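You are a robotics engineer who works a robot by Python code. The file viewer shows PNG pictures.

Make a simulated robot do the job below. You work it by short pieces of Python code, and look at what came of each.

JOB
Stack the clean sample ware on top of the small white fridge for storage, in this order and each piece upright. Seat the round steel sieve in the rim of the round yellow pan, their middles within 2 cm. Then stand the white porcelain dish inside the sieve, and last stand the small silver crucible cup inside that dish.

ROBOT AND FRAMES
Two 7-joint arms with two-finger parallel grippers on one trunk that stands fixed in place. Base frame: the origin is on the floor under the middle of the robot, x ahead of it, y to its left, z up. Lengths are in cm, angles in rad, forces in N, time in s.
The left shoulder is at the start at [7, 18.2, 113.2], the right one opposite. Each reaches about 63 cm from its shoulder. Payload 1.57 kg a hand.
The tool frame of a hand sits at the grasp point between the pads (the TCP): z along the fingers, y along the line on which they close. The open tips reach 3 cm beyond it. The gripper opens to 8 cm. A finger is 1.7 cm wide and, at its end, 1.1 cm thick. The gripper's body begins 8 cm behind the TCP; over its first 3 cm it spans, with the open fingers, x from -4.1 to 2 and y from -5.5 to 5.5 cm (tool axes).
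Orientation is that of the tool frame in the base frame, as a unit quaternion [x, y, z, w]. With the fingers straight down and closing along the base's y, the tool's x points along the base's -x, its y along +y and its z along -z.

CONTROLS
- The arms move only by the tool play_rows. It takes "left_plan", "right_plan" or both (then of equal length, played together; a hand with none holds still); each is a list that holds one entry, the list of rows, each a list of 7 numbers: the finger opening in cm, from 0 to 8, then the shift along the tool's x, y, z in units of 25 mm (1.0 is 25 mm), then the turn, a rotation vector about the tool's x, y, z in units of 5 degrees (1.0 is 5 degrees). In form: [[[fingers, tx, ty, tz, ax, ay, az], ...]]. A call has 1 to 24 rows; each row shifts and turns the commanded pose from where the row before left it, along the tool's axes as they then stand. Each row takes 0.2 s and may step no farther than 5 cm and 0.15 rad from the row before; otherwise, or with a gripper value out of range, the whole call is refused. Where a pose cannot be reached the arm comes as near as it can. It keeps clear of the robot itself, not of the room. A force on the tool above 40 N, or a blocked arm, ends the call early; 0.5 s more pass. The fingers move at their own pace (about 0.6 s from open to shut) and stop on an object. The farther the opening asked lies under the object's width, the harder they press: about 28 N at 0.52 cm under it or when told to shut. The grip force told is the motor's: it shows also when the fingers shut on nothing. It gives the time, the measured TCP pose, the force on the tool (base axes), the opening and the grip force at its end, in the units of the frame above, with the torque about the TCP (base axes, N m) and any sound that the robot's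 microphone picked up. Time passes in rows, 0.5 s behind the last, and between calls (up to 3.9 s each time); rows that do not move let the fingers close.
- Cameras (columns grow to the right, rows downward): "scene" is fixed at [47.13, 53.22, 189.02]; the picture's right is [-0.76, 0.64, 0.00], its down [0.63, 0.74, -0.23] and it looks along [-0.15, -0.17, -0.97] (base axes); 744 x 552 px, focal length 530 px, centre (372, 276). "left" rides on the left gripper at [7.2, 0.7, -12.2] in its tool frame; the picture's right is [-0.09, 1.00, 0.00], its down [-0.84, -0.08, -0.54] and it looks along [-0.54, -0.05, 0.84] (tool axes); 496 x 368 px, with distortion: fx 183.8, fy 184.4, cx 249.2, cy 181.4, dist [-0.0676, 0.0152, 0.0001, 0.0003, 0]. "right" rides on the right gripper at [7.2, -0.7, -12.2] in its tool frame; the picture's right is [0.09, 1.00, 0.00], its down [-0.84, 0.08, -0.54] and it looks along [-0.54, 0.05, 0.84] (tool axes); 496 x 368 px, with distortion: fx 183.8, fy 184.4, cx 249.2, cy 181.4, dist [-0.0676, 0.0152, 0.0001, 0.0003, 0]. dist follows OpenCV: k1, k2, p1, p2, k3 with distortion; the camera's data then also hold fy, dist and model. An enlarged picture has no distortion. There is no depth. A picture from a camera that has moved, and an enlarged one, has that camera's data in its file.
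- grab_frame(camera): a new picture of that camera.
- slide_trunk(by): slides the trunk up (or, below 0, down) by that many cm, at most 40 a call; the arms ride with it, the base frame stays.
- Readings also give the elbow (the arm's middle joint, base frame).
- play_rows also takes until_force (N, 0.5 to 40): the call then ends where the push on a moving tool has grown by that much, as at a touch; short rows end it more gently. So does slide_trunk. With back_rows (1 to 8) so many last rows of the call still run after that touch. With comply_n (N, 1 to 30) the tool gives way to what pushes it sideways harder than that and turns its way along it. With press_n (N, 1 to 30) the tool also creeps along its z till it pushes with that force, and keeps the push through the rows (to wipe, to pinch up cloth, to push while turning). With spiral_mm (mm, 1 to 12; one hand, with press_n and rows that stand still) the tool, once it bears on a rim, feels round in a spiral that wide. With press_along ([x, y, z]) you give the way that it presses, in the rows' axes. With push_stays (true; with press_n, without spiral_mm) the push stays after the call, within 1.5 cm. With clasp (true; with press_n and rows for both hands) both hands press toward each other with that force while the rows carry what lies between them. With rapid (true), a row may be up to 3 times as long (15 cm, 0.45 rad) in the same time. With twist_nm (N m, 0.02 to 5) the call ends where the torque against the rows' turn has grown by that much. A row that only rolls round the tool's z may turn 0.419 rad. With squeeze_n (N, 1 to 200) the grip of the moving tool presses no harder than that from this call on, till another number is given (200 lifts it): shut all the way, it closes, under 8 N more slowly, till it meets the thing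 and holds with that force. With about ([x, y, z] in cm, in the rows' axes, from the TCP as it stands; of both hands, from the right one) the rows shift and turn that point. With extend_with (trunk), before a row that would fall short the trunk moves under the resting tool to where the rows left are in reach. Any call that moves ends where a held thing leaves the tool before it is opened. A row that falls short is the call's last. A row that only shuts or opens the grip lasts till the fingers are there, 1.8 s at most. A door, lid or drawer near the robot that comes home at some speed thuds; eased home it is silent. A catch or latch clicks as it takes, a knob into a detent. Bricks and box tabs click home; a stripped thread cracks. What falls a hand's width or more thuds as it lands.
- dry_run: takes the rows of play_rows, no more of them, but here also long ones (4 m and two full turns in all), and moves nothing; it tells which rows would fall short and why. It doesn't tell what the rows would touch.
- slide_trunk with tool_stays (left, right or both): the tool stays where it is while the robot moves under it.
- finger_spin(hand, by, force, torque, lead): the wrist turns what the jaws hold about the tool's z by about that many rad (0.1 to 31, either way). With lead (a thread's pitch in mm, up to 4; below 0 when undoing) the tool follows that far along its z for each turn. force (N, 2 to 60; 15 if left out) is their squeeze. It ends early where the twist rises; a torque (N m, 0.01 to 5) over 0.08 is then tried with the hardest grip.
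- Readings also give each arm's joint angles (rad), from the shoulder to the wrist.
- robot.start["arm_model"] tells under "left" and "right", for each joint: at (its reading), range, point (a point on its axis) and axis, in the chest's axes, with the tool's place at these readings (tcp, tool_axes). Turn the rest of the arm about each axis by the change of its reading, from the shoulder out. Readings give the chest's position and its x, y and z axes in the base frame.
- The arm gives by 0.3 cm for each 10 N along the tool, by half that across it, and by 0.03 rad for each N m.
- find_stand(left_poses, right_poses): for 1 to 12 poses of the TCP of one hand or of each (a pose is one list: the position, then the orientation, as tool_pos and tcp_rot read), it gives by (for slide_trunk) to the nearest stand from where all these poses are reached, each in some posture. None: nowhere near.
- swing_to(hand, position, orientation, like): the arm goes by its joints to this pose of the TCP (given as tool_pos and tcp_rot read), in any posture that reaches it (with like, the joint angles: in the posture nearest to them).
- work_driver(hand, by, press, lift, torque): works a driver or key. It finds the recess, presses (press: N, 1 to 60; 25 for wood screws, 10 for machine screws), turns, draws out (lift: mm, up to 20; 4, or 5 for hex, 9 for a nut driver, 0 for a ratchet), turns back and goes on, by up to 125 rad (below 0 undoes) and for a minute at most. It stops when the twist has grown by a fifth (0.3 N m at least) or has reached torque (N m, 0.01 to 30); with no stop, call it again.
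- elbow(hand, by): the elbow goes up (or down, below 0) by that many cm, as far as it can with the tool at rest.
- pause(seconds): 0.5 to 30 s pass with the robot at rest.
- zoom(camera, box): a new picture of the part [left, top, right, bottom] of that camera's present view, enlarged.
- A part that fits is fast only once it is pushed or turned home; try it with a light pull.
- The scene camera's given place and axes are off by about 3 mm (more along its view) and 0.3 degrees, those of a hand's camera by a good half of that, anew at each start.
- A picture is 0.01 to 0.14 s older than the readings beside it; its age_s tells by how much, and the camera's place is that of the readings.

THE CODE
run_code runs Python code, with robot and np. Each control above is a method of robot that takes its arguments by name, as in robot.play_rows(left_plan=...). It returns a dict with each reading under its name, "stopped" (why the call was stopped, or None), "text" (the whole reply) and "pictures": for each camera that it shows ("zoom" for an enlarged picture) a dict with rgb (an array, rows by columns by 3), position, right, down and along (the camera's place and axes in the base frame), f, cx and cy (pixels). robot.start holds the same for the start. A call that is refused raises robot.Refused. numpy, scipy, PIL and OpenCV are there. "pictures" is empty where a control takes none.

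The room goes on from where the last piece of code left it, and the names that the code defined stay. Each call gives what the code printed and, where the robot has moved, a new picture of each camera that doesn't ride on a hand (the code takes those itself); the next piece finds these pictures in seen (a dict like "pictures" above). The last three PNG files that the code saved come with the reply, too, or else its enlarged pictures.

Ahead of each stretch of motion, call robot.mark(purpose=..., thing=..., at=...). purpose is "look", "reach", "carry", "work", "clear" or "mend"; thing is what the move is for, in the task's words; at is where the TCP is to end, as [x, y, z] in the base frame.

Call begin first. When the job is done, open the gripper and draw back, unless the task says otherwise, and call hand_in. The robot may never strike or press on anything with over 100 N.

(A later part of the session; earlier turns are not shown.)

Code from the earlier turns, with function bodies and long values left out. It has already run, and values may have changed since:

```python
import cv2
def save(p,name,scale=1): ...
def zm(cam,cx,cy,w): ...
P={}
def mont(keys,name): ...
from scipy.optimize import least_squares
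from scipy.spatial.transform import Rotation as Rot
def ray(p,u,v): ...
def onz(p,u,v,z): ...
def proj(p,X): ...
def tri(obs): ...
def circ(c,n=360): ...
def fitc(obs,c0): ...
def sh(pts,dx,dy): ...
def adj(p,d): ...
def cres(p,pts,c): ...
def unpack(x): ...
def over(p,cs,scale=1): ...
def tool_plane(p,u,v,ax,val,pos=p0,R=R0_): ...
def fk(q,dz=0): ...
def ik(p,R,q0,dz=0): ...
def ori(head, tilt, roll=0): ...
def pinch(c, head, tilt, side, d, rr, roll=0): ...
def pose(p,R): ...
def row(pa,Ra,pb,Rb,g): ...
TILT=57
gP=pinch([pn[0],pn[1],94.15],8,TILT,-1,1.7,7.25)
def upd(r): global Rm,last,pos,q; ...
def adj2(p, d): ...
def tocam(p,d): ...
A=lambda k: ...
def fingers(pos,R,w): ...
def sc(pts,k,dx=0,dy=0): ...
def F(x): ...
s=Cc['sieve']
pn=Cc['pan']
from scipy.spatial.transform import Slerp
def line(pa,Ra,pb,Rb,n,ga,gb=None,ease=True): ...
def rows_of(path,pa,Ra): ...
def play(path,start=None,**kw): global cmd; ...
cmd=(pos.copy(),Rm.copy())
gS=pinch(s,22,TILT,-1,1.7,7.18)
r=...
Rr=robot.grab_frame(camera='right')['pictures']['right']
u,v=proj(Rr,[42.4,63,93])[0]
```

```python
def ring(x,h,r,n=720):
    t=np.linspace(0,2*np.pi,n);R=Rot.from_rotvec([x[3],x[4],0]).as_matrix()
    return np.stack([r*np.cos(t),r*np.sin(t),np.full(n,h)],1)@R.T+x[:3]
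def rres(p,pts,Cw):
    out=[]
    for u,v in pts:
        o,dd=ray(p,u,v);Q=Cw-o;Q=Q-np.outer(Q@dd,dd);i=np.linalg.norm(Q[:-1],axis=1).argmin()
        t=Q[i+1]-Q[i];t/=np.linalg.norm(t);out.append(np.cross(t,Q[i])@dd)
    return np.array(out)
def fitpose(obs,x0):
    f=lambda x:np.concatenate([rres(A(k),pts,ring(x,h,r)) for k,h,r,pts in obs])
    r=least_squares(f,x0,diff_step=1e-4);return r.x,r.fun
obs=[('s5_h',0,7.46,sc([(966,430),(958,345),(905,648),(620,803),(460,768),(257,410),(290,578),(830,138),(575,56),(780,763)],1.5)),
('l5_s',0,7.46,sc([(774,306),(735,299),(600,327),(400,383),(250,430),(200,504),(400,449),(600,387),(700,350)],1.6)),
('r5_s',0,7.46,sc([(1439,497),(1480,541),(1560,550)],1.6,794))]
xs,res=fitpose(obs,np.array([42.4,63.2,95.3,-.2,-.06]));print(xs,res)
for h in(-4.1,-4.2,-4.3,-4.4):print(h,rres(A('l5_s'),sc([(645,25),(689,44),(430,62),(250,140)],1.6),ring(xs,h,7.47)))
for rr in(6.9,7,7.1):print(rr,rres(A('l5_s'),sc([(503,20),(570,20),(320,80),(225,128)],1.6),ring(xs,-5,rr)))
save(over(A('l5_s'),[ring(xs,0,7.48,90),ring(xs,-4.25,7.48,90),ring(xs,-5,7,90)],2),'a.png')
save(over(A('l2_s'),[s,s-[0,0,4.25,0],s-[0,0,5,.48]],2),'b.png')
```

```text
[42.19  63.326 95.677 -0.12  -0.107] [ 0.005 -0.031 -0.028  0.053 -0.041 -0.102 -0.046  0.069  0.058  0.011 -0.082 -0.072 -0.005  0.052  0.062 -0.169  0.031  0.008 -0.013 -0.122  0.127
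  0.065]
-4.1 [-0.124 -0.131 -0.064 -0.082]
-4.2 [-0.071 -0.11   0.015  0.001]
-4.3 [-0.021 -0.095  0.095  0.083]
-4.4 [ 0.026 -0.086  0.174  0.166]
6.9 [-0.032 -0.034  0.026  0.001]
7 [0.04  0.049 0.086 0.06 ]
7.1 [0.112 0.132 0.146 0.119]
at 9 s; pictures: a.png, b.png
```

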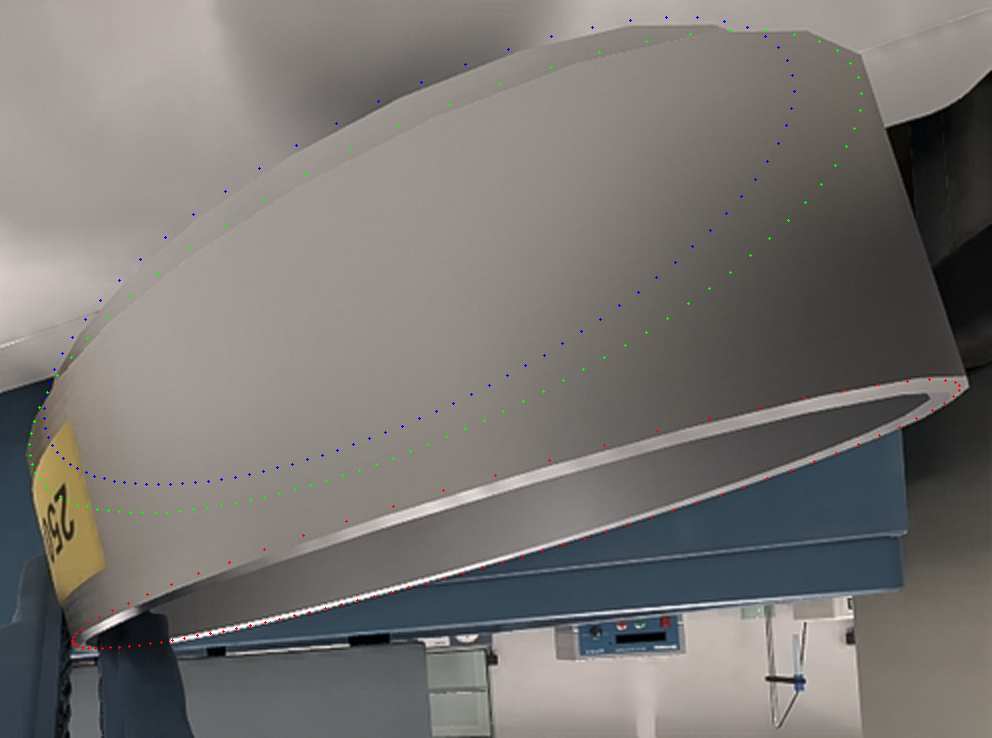

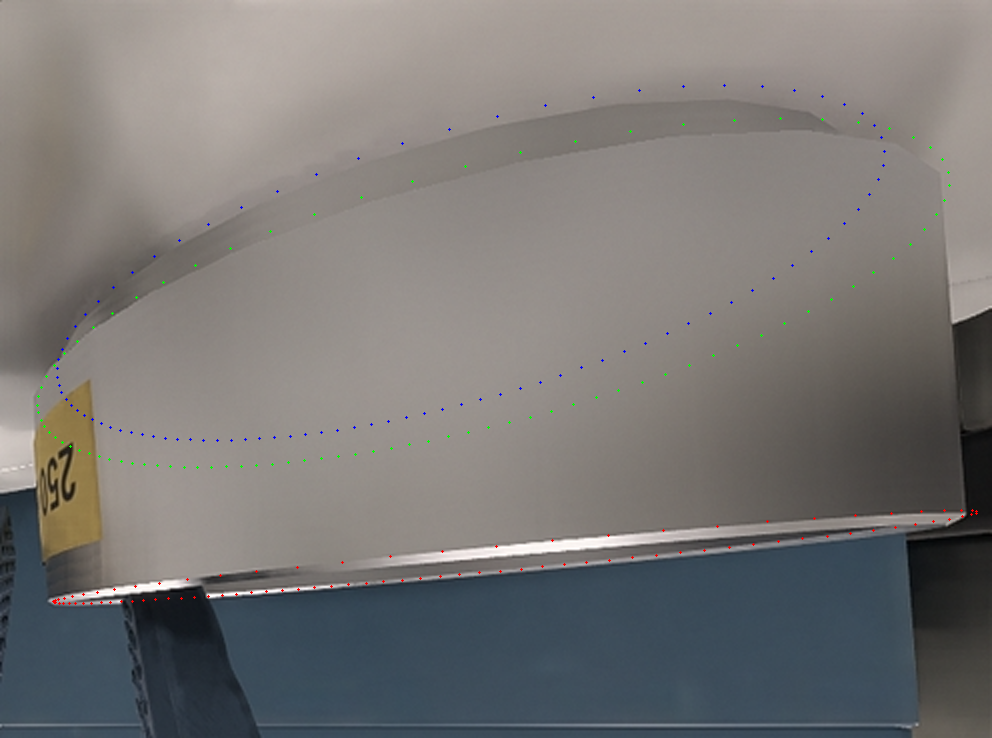

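```python
def objpose(x): return np.array(x[:3]),Rot.from_rotvec([x[3],x[4],0]).as_matrix()
def attach(x):
    po,Ro=objpose(x);return Ro.T@(pos-po),Ro.T@Rm
def hand_for(att,po,Ro): return po+Ro@att[0],Ro@att[1]
RZ=lambda a:Rot.from_euler('z',a,degrees=True).as_matrix()
def shoulder(): return np.array(last['chest position'])+[6.81,17.97,0]
att=attach(xs)
tgt=np.array([pn[0],pn[1],96.0])
for yaw in(-22,-18,-14,-10):
    p,R=hand_for(att,tgt,RZ(yaw));w=p-21*R[:,2];print(yaw,p,w,np.linalg.norm(w-shoulder()))
po,Ro=objpose(xs);path=[];n=16;YAW=-17
for i in range(1,n+1):
    t=i/n;u=3*t*t-2*t**3;lv=min(1,t/.6);lv=3*lv*lv-2*lv**3
    pc=po+(tgt-po)*u;pc[2]+=.9*np.sin(np.pi*t)
    Rc=RZ(YAW*u)@Rot.from_rotvec(np.array([xs[3],xs[4],0])*(1-lv)).as_matrix()
    path.append((*hand_for(att,pc,Rc),0))
dr=robot.dry_run(left_plan=[rows_of(path,*cmd)]);print(dr['text'])
if 'fall short' not in dr['text'] or 'no row' in dr['text']:
    robot.mark(purpose='carry',thing='round steel sieve',at=[float(x) for x in path[-1][0]-[0,0,1.85]])
    r=play(path)
    P['s6']=zm('scene',298,430,135);P['l6']=zm('left',360,100,268)
    po=pos-Rm@att[1].T@att[0];nn=(Rm@att[1].T)[:,2];x6=np.r_[po,-nn[1],nn[0]];print(x6)
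    save(over(A('s6'),[ring(x6,0,7.48,90),pn],1.5),'a.png');save(over(A('l6'),[ring(x6,0,7.48,90),ring(x6,-5,6.9,90),pn],2.5),'b.png')
```

```text
-22 [59.543 40.987 96.164] [ 42.529  39.102 108.328] 41.03726811322713
-18 [60.05  40.985 96.164] [ 43.208  37.918 108.328] 41.04678621100446
-14 [60.556 41.019 96.164] [ 43.969  36.784 108.328] 41.19647163413908
-10 [61.058 41.087 96.164] [ 44.807  35.706 108.328] 41.48408428133144
every row is in reach
t: 13.3
left_tool_pos: [60.33, 40.99, 96.13]
left_tcp_rot: [-0.007, 0.888, 0.088, 0.452]
left_force: [0.9, 1.0, -1.9]
left_ft_torque: [-0.15, -0.05, -0.01]
left_width: 0.6
left_grasp_force: 28.4
left_joint angles: [1.271, 0.634, -0.347, 0.709, 0.646, -0.988, -0.293]
left_elbow: [24.98, 30.49, 102.8]
left joints allow a turn about the tool's z of: [2.793, -3.84]
trunk travel left (down, up): [-69.9, 24.1]
chest position: [0.39, 0.22, 106.18]
chest axes: [[1.0, 0.0, -0.0035], [0.0, 1.0, -0.0025], [0.0035, 0.0025, 1.0]]
err [ 0.153 -0.    -0.034] [ 0.001 -0.004  0.002]
[59.962 48.24  95.971  0.001 -0.004]
at 13 s; pictures: scene, a.png, b.png
```

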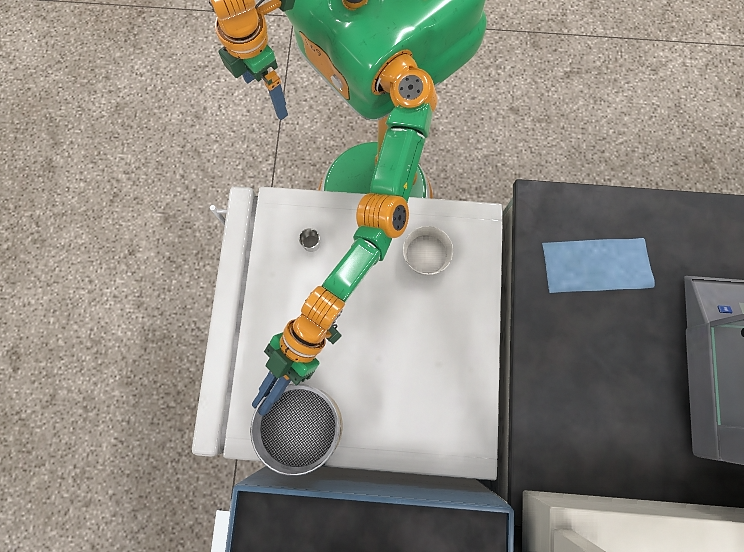

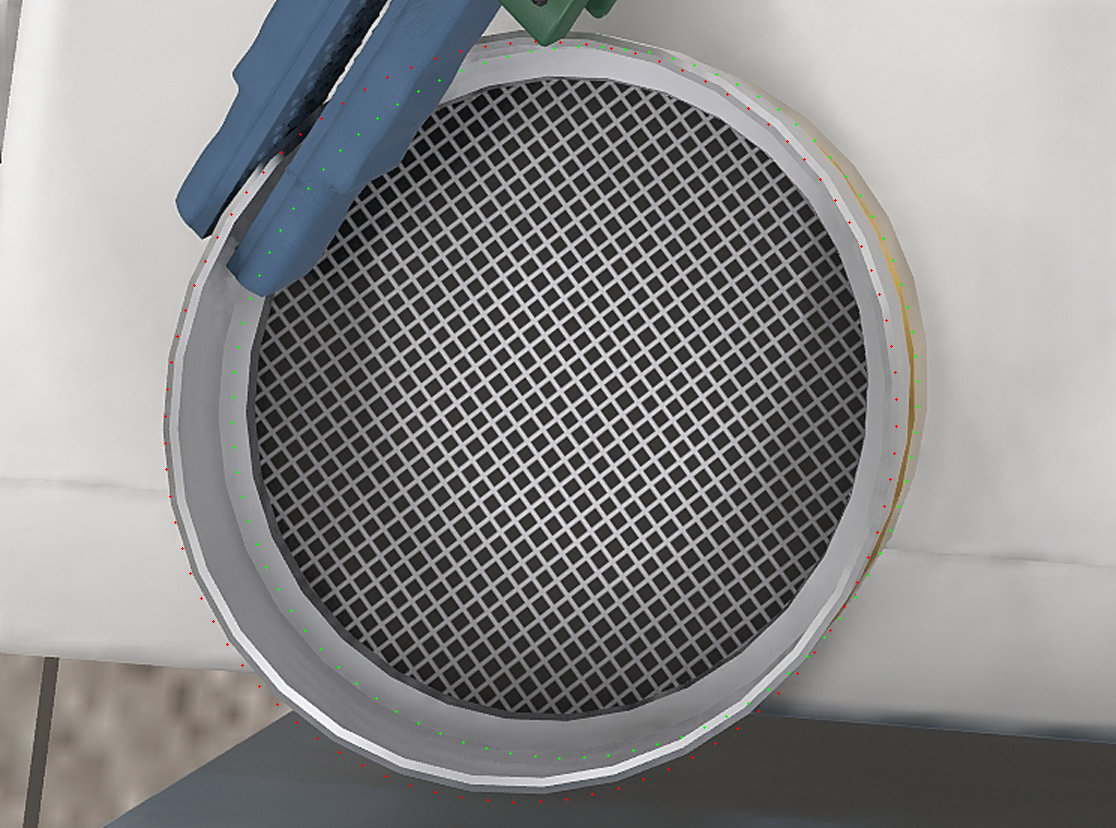

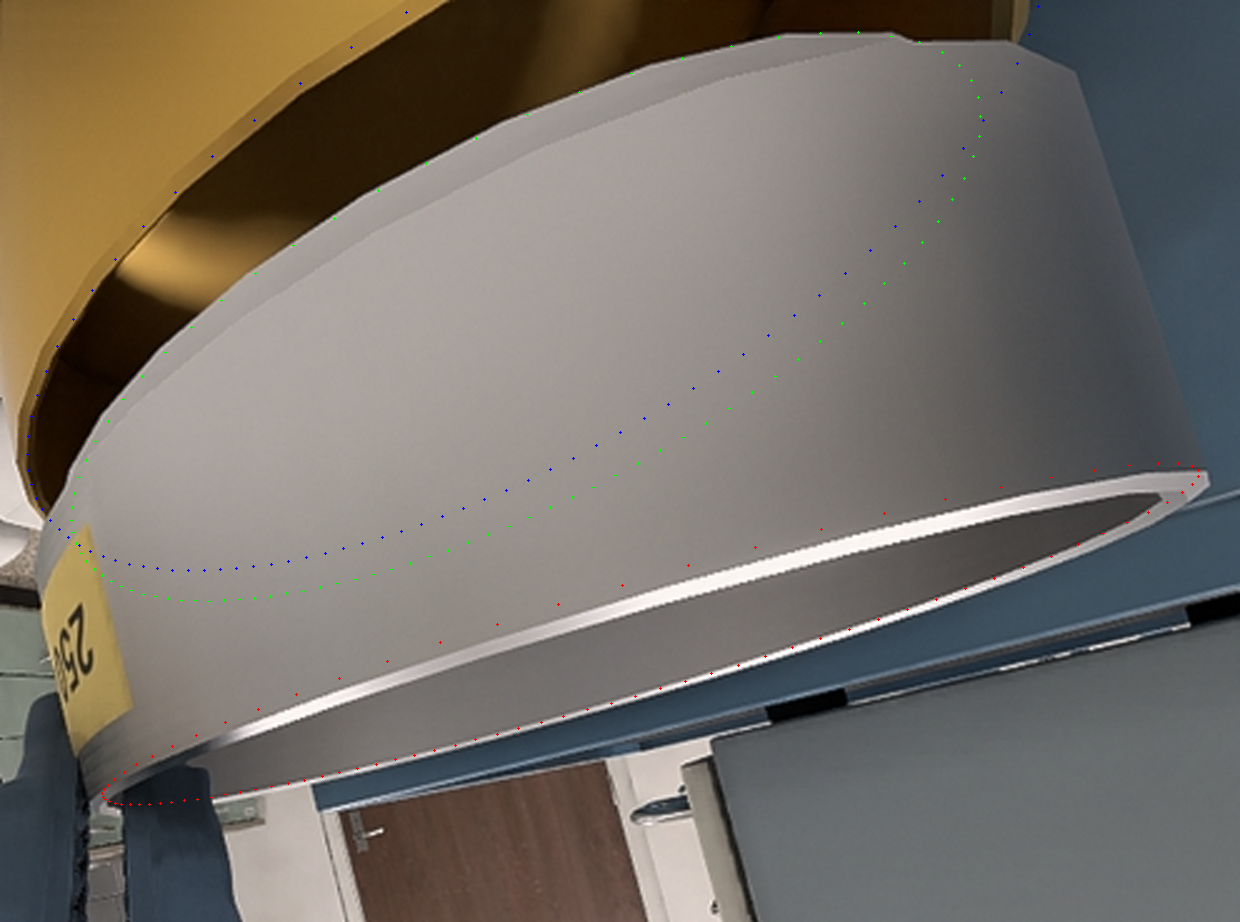

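```python
obs=[('s6',0,7.46,sc([(164,425),(190,268),(575,32),(735,80),(855,192),(909,345),(910,428),(888,551),(750,710),(545,793),(465,788),(312,727),(207,598)],1.5)),
('l6',0,7.46,sc([(1209,480),(1150,471),(900,519),(700,575),(400,666),(250,724),(300,790),(640,700),(950,600),(1100,541)],2.5)),
('l6',-4.2,7.48,sc([(1008,41),(1077,72),(725,78),(545,146),(385,227)],2.5))]
x6,res=fitpose(obs,x6);print(x6,res)
print(cres(A('l6'),sc([(17,462),(40,360),(190,168),(390,14),(1029,15),(100,268)],2.5),pn))
P['l6b']=robot.grab_frame(camera='left')['pictures']['left']
u,v=proj(P['r5'],[pn[0],pn[1],91])[0];print(u,v);P['r6']=zm('right',u,v,100)
save(over(A('r6'),[ring(x6,0,7.48,90),ring(x6,-5,6.9,90),pn],2.5),'b.png')
P['s6c']=zm('scene',320,335,124);save(over(A('s6c'),[np.array([pos+Rm@[7.2,.7,-12.2]])],1.3),'a.png')
```

```text
[59.688 48.215 96.188 -0.015 -0.02 ] [-0.147 -0.259 -0.019 -0.08  -0.186 -0.163 -0.131 -0.257  0.062 -0.035 -0.028 -0.121 -0.092  0.063  0.086  0.023  0.016 -0.059 -0.066  0.084  0.043
 -0.015 -0.006  0.065  0.044  0.036  0.011 -0.017]
[ 0.185  0.133  0.066  0.051 -0.056  0.073]
395.5146757979654 247.36182857638232
at 13 s; pictures: b.png, a.png
```

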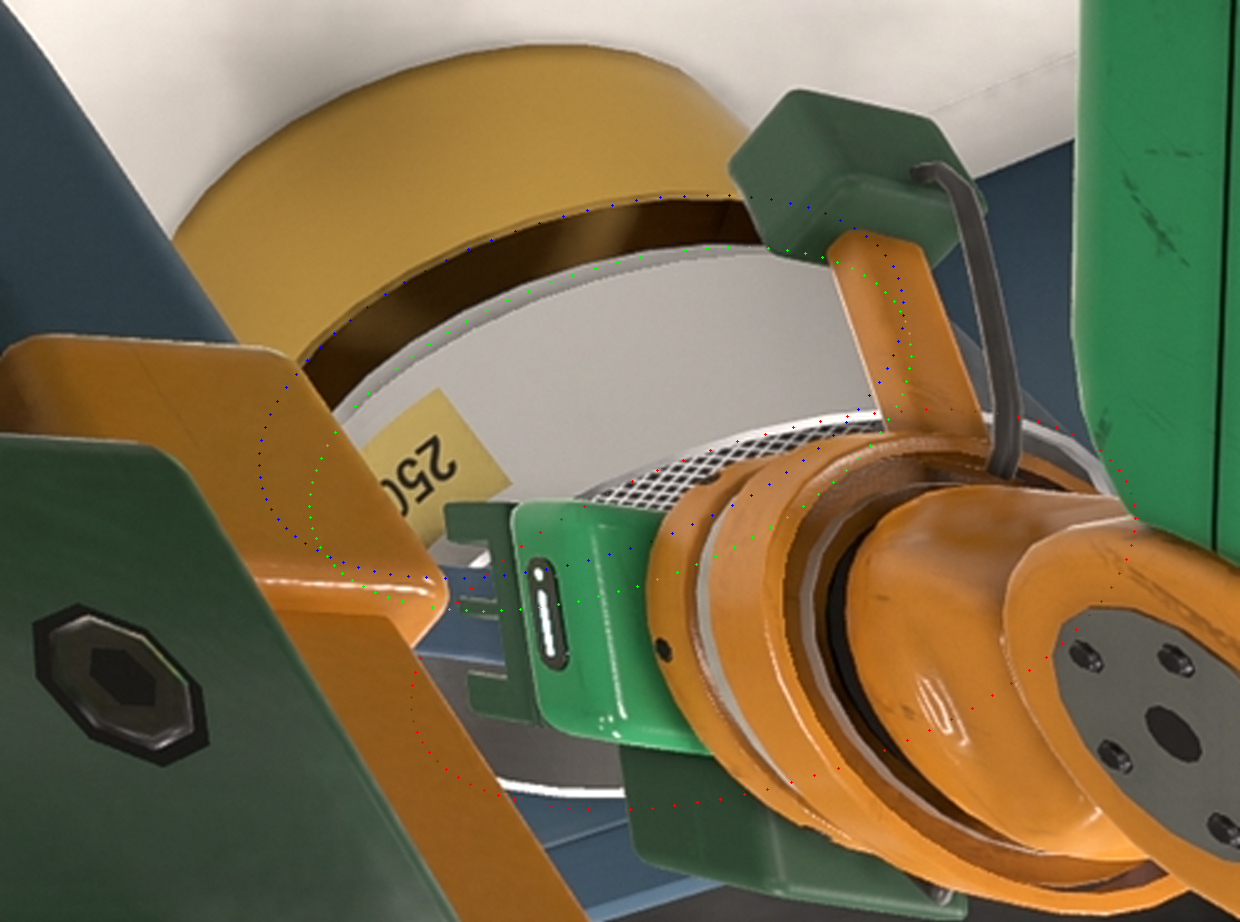

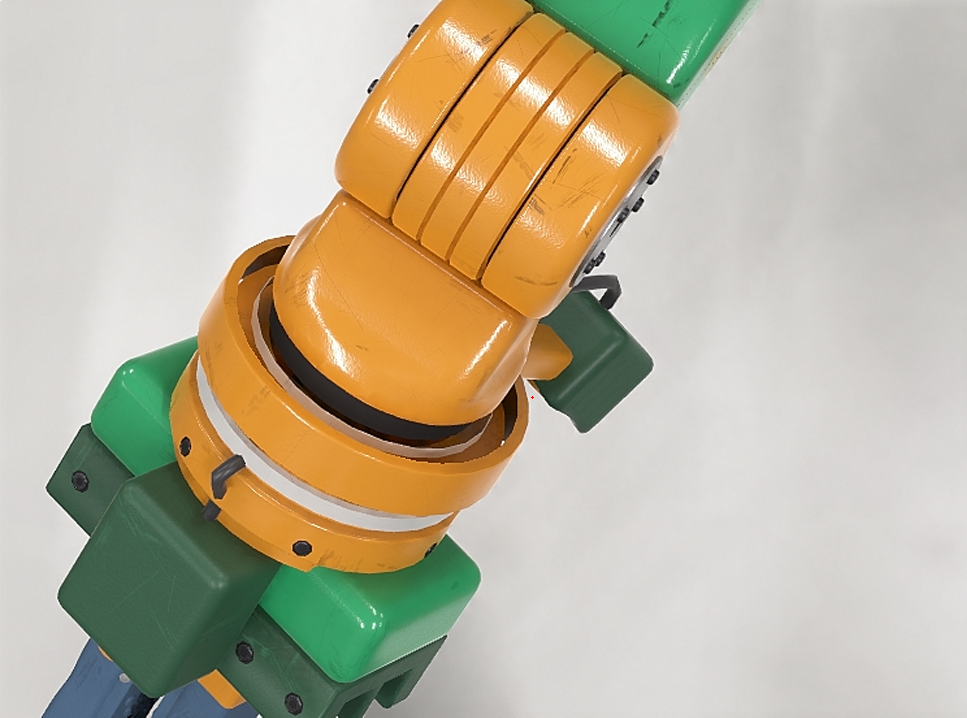

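```python
from scipy import ndimage as ndi
def edge_ring(p,c,w=.5,sign=1,n=90,chan=None):
    g=ndi.gaussian_filter(p['rgb'].astype(float).mean(2) if chan is None else chan,1.0);out=[]
    rs=np.linspace(c[3]-w,c[3]+w,101)
    for t in np.linspace(0,2*np.pi,n,endpoint=False):
        Xs=np.stack([c[0]+rs*np.cos(t),c[1]+rs*np.sin(t),np.full(len(rs),c[2])],1);uv=proj(p,Xs)
        I=ndi.map_coordinates(g,[uv[:,1]-.5,uv[:,0]-.5],order=1,mode='nearest')
        out.append((Xs,I))
    return out
def fit2d(Q,c):
    r=least_squares(lambda x:np.hypot(Q[:,0]-x[0],Q[:,1]-x[1])-x[2],[c[0],c[1],c[3]],loss='cauchy',f_scale=.04);return r.x,np.median(abs(r.fun))
def mesh_center(p,c):
    Q=[]
    for Xs,I in edge_ring(p,c,.45):
        i=np.where(I<I[-8:].mean()-35)[0]
        if len(i) and I[-1]>100: Q.append(Xs[i[-1]])
    return fit2d(np.array(Q),c),len(Q)
print(mesh_center(A('s_sieve'),[s[0],s[1],s[2]-4.1,6.7]),s)
print(mesh_center(A('s6'),[59.8,48.1,91.95,6.7]))
p=A('s_pan');rgb=p['rgb'].astype(float);ch=(rgb[...,0]-rgb[...,2])/(rgb.sum(2)+1)
Q=np.array([Xs[np.where(I>.12)[0][-1]] for Xs,I in edge_ring(p,pn,.45,chan=ch)]);print(fit2d(Q,pn),pn)
obs[0]=('s6',0,7.46,sc([(164,425),(575,32),(750,710),(545,793),(465,788),(312,727),(207,598)],1.5))
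x6,res=fitpose(obs,x6);print(x6,res,ring(x6,-4.5,0)[0])
```

```text
((array([42.414, 64.074,  6.612]), np.float64(0.008823956936105493)), 90) [42.391 64.118 89.947  7.484]
((array([59.812, 48.066,  6.616]), np.float64(0.010864188710098421)), 78)
(array([59.812, 48.179,  7.456]), np.float64(0.00855516898156905)) [59.825 48.241 89.956  7.463]
[59.799 48.138 96.143 -0.006 -0.013] [-0.041 -0.045 -0.006 -0.031  0.    -0.049  0.005  0.006  0.024  0.005  0.02  -0.019 -0.001 -0.021  0.016 -0.001  0.007 -0.02  -0.05  -0.006 -0.008
 -0.015] [59.856 48.112 91.643]
at 13 s; pictures: none, as the robot has not moved
```

```python
piv=np.array([59.81,48.07,91.6]);dR=Rot.from_rotvec([.005,.011,0]).as_matrix()
pA=piv+dR@(cmd[0]-piv)+[0.02,.11,-.8];RA=dR@cmd[1]
pB=pA+[0,0,-1.35]
robot.mark(purpose='carry',thing='round steel sieve',at=[float(x) for x in pB])
att=attach(x6)
r=play(line(*cmd,pA,RA,3,0,ease=False)+line(pA,RA,pB,RA,7,0,ease=False),until_force=3.5)
P['s7']=zm('scene',298,430,135);P['l7']=robot.grab_frame(camera='left')['pictures']['left'];P['r7']=zm('right',395,245,100)
x7=np.array([pn[0],pn[1],94.15,0,0])
print(mesh_center(A('s7'),[59.8,48.1,90.05,6.7]))
save(over(A('l7'),[ring(x7,0,7.48,90),pn],2.5),'a.png');save(P['r7'],'b.png',2)
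```

```text
t: 15.9
left_tool_pos: [60.39, 41.16, 94.12]
left_tcp_rot: [-0.005, 0.889, 0.093, 0.448]
left_force: [-1.1, -1.0, -1.1]
left_ft_torque: [-0.04, 0.0, 0.07]
left_width: 0.6
left_grasp_force: 28.0
left_joint angles: [1.229, 0.625, -0.346, 0.682, 0.646, -0.934, -0.304]
left_elbow: [24.97, 30.38, 102.01]
left joints allow a turn about the tool's z of: [2.793, -3.84]
trunk travel left (down, up): [-69.9, 24.1]
chest position: [0.31, 0.12, 106.22]
chest axes: [[1.0, 0.0, -0.0027], [0.0, 1.0, -0.002], [0.0027, 0.002, 1.0]]
err [0.143 0.082 0.145] [ 0.006 -0.006  0.004]
((array([60.008, 48.386,  6.638]), np.float64(0.023917149557135087)), 74)
at 16 s; pictures: scene, a.png, b.png
```

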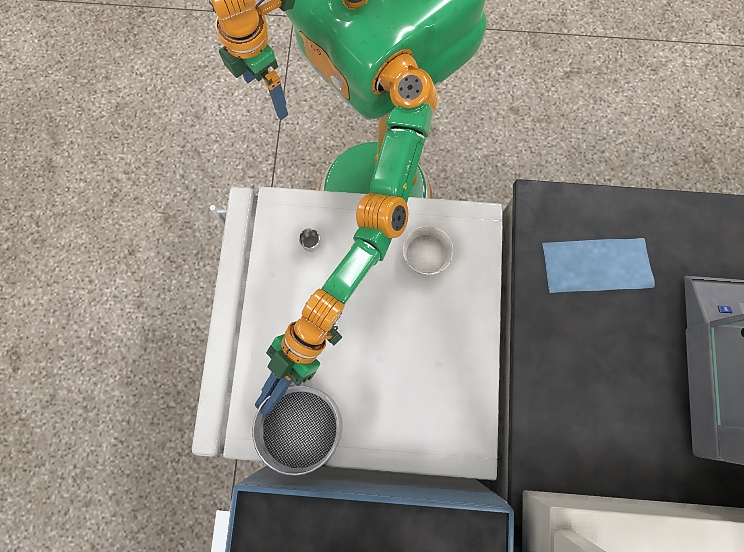

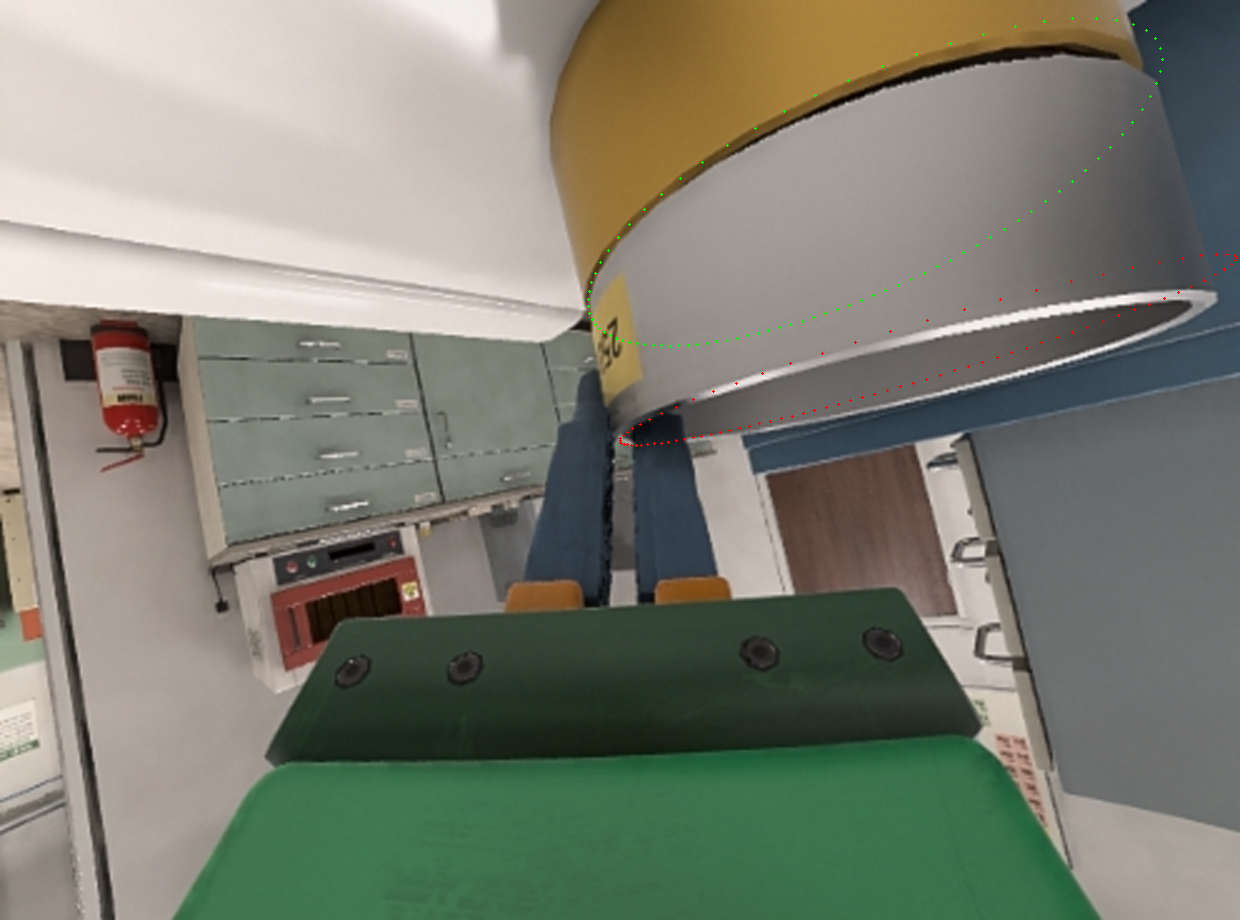

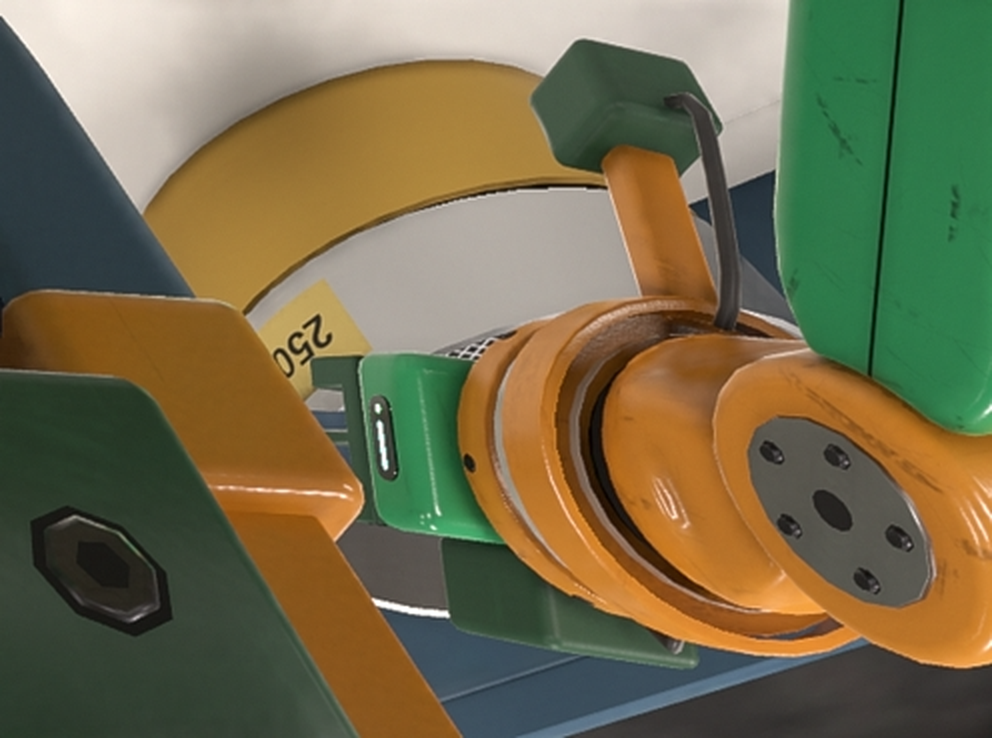

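```python
P['l7s']=zm('left',360,100,268);P['l7t']=zm('left',430,40,100)
save(P['l7s'],'a.png',2.5);save(P['s7'],'b.png',1.5);save(P['l7t'],'c.png',1.5)
```

```text
at 16 s; pictures: a.png, b.png, c.png
```

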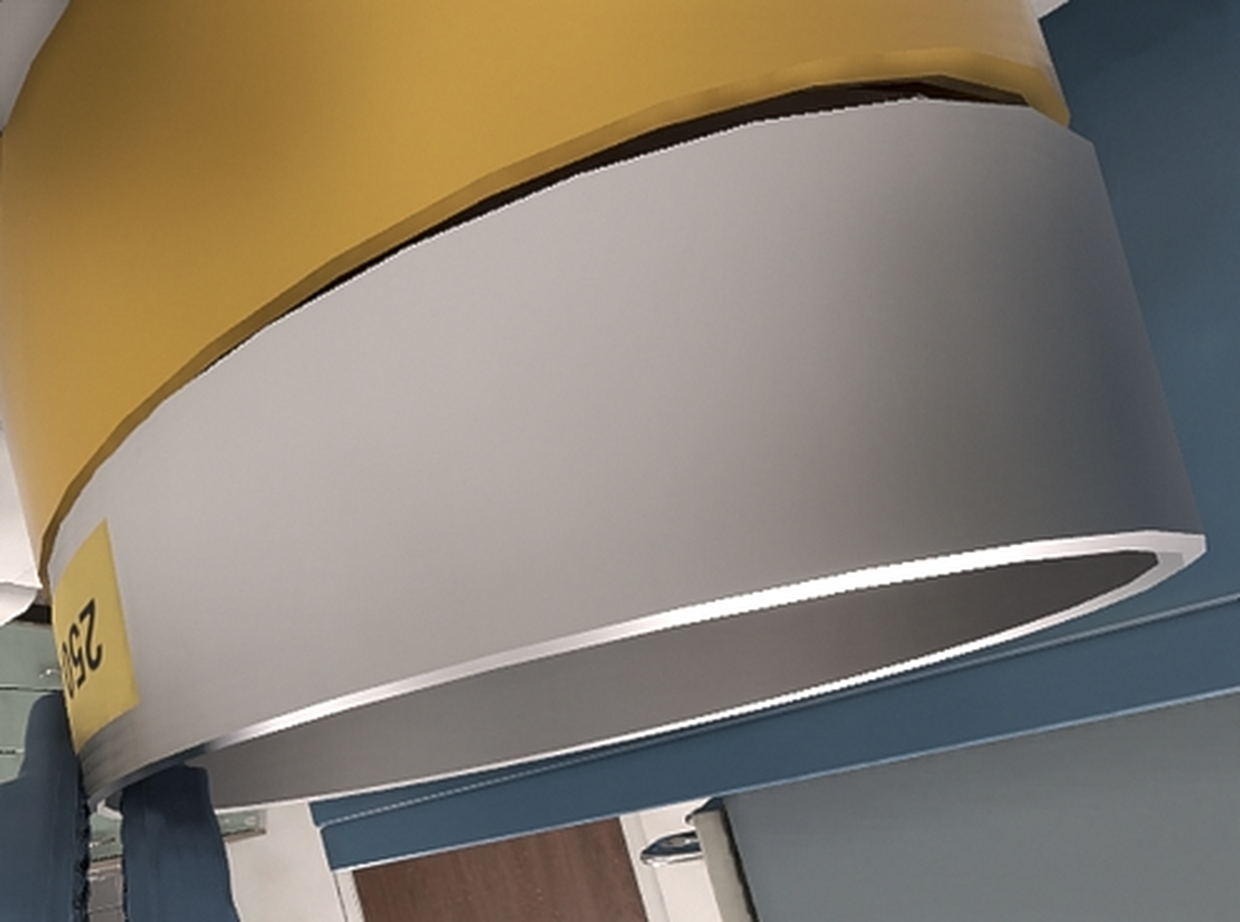

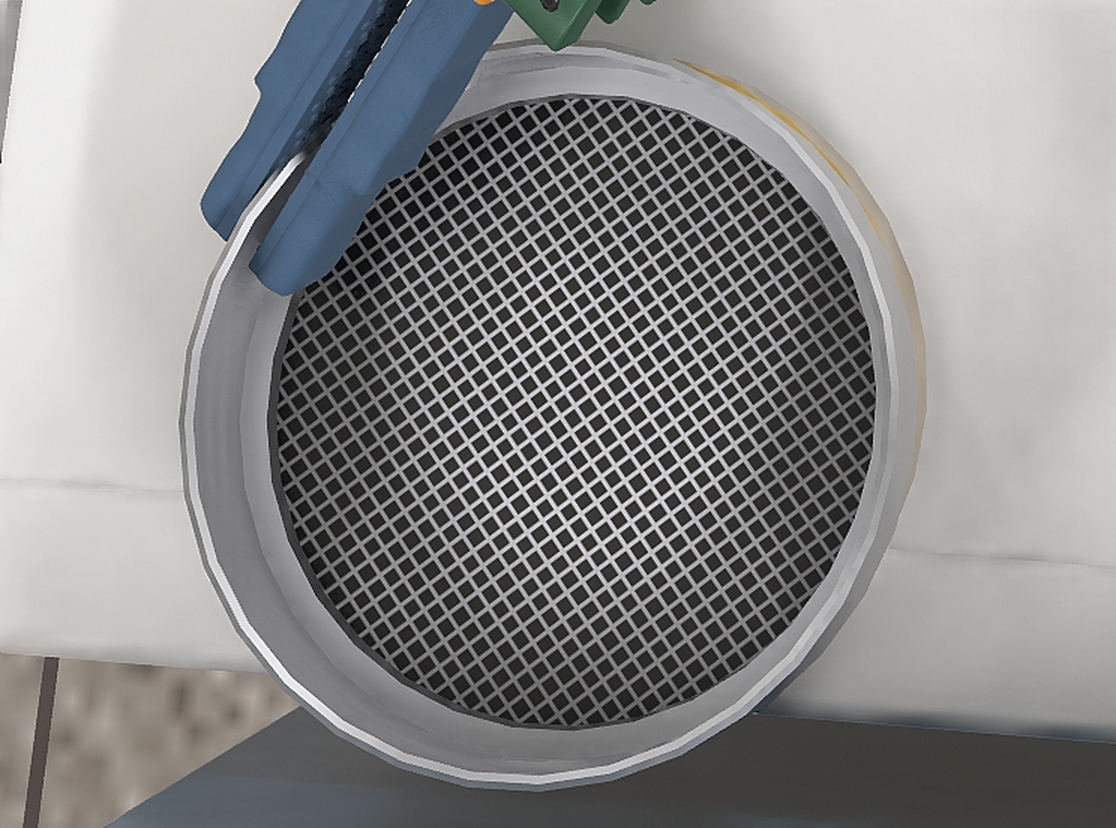

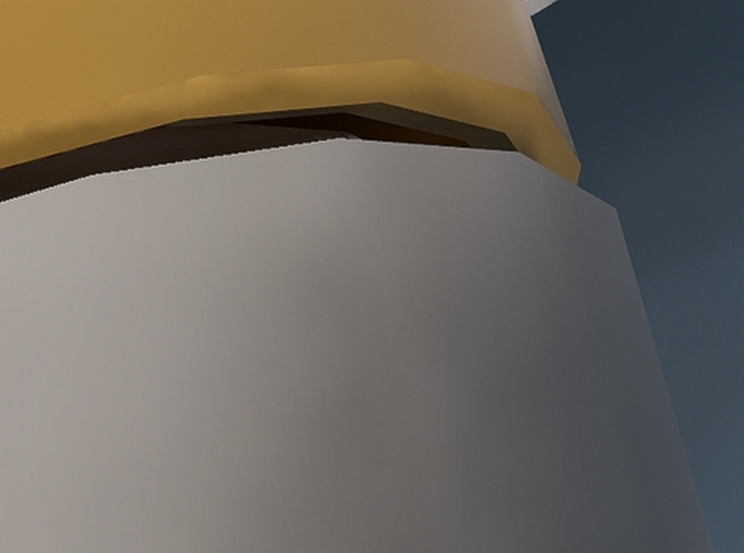

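```python
obs=[('s7',0,7.46,sc([(179,425),(186,345),(585,40),(552,791),(475,787),(322,726),(219,595),(758,708),(697,750),(885,270),(898,345)],1.5)),
('l7s',0,7.46,sc([(1205,543),(1152,531),(900,562),(700,604),(400,680),(250,730),(300,800),(640,733),(950,655),(1100,601)],2.5)),
('l7s',-4.2,7.48,sc([(1028,107),(1092,143),(915,98),(750,124),(580,175),(410,245),(270,326)],2.5))]
x7,res=fitpose(obs,np.array([59.9,48.2,94.5,.04,-.02]));print(x7,res,ring(x7,-5,0)[0])
sk=ring(x7,-5,6.92,13);print(np.c_[sk,np.hypot(sk[:,0]-59.81,sk[:,1]-48.2)])
print(cres(A('l7s'),sc([(1070,115),(1042,66),(958,47),(825,57),(600,137),(320,268),(38,560)],2.5),pn))
```

```text
[59.995 48.187 94.51   0.057 -0.006] [-0.044 -0.102 -0.119 -0.009  0.02  -0.029  0.031 -0.069 -0.069 -0.25  -0.132  0.111  0.046 -0.011 -0.021 -0.053 -0.035  0.09   0.028 -0.06   0.014
  0.097  0.087  0.082  0.069  0.048  0.006  0.003] [60.024 48.473 89.519]
[[66.944 48.471 89.559  7.139]
 [66.016 51.926 89.751  7.239]
 [63.483 54.455 89.881  7.254]
 [60.023 55.381 89.913  7.185]
 [56.563 54.456 89.84   7.049]
 [54.031 51.928 89.681  6.877]
 [53.104 48.474 89.478  6.711]
 [54.032 45.019 89.286  6.596]
 [56.565 42.49  89.156  6.567]
 [60.025 41.564 89.124  6.64 ]
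 [63.485 42.489 89.197  6.791]
 [66.018 45.017 89.356  6.976]
 [66.944 48.471 89.559  7.139]]
[-0.217 -0.152 -0.117 -0.066 -0.111  0.006  0.112]
at 16 s; pictures: none, as the robot has not moved
```

```python
pC=cmd[0]+[-.28,-.2,0]
robot.mark(purpose='carry',thing='round steel sieve',at=[float(x) for x in pC])
r=play(line(*cmd,pC,cmd[1],3,0,ease=False))
P['s8']=zm('scene',298,430,135);P['l8']=zm('left',360,100,268)
print(mesh_center(A('s8'),[59.8,48.1,90.05,6.7]))
x8=np.array([pn[0],pn[1],94.15,0,0])
save(over(A('l8'),[ring(x8,0,7.48,90),pn],2.5),'a.png');save(P['s8'],'b.png',1.5)
```

```text
t: 16.7
left_tool_pos: [60.04, 41.0, 94.03]
left_tcp_rot: [-0.003, 0.89, 0.091, 0.447]
left_force: [0.2, 0.6, 0.9]
left_ft_torque: [-0.08, 0.05, -0.09]
left_width: 0.58
left_grasp_force: 28.1
left_joint angles: [1.197, 0.639, -0.34, 0.742, 0.648, -0.958, -0.283]
left_elbow: [24.49, 30.58, 101.83]
left joints allow a turn about the tool's z of: [2.793, -4.014]
trunk travel left (down, up): [-69.9, 24.1]
chest position: [0.33, 0.12, 106.22]
chest axes: [[1.0, 0.0, -0.0029], [0.0, 1.0, -0.002], [0.0029, 0.002, 1.0]]
err [0.073 0.122 0.055] [ 0.004 -0.003 -0.001]
((array([59.856, 48.187,  6.638]), np.float64(0.020070539213289607)), 78)
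at 17 s; pictures: scene, a.png, b.png
```

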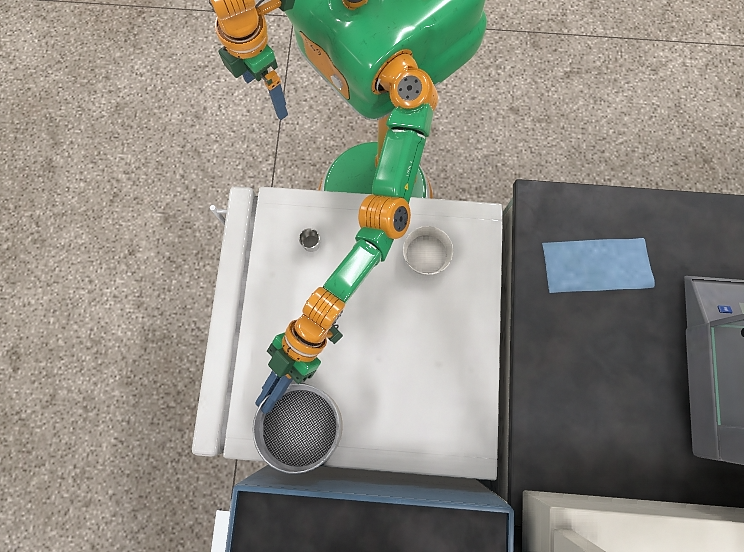

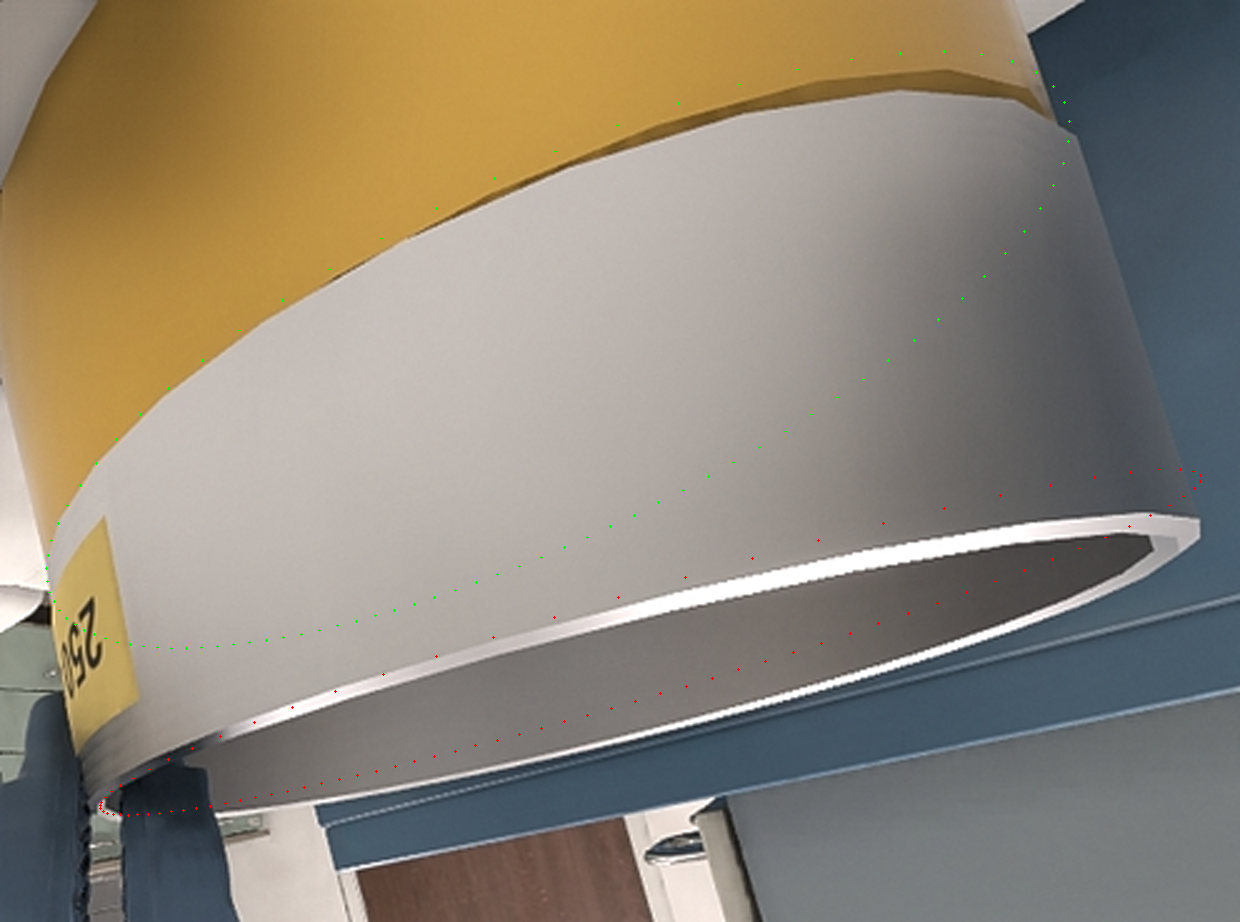

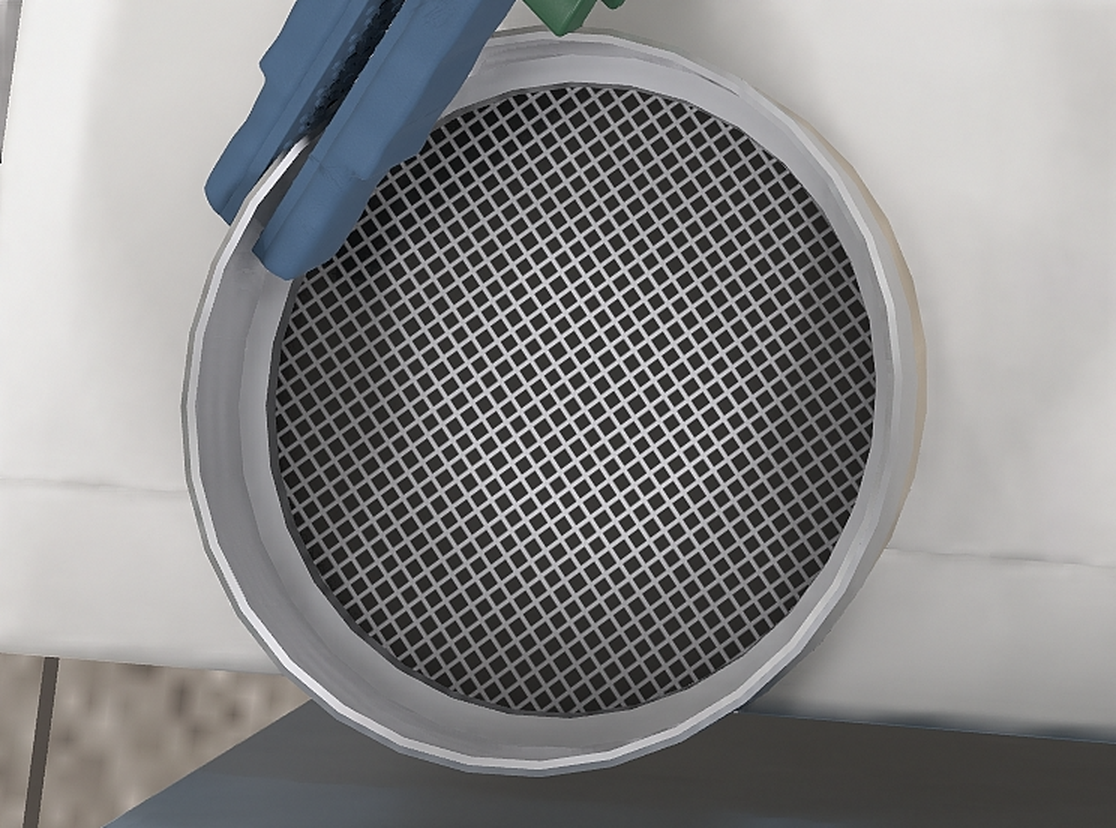

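```python
piv=np.array([59.9,40.8,89.95]);dR=Rot.from_rotvec([-.045,.006,0]).as_matrix()
pD=piv+dR@(cmd[0]-piv)+[0,-.03,0];RD=dR@cmd[1]
robot.mark(purpose='carry',thing='round steel sieve',at=[float(x) for x in pD])
r=play(line(*cmd,pD,RD,3,0,ease=False))
P['s9']=zm('scene',298,430,135);P['l9']=zm('left',360,100,268);P['r9']=zm('right',395,245,100)
print(mesh_center(A('s9'),[59.8,48.1,90.05,6.7]))
save(over(A('l9'),[ring(x8,0,7.48,90),pn],2.5),'a.png');save(np.hstack([P['r7']['rgb'],P['r9']['rgb']]),'b.png',1.5)
```

```text
t: 17.7
left_tool_pos: [60.04, 41.07, 94.06]
left_tcp_rot: [-0.013, 0.895, 0.072, 0.44]
left_force: [0.1, 1.2, 3.4]
left_ft_torque: [-0.07, 0.23, -0.02]
left_width: 0.58
left_grasp_force: 27.6
left_joint angles: [1.267, 0.62, -0.333, 0.623, 0.675, -0.955, -0.335]
left_elbow: [25.04, 30.1, 102.51]
left joints allow a turn about the tool's z of: [2.793, -3.665]
trunk travel left (down, up): [-69.9, 24.1]
chest position: [0.26, 0.1, 106.22]
chest axes: [[1.0, 0.0001, -0.0023], [-0.0001, 1.0, -0.0018], [0.0023, 0.0018, 1.0]]
err [0.049 0.041 0.093] [0.006 0.006 0.001]
((array([59.748, 48.183,  6.613]), np.float64(0.007668086802731899)), 77)
at 18 s; pictures: scene, a.png, b.png
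```

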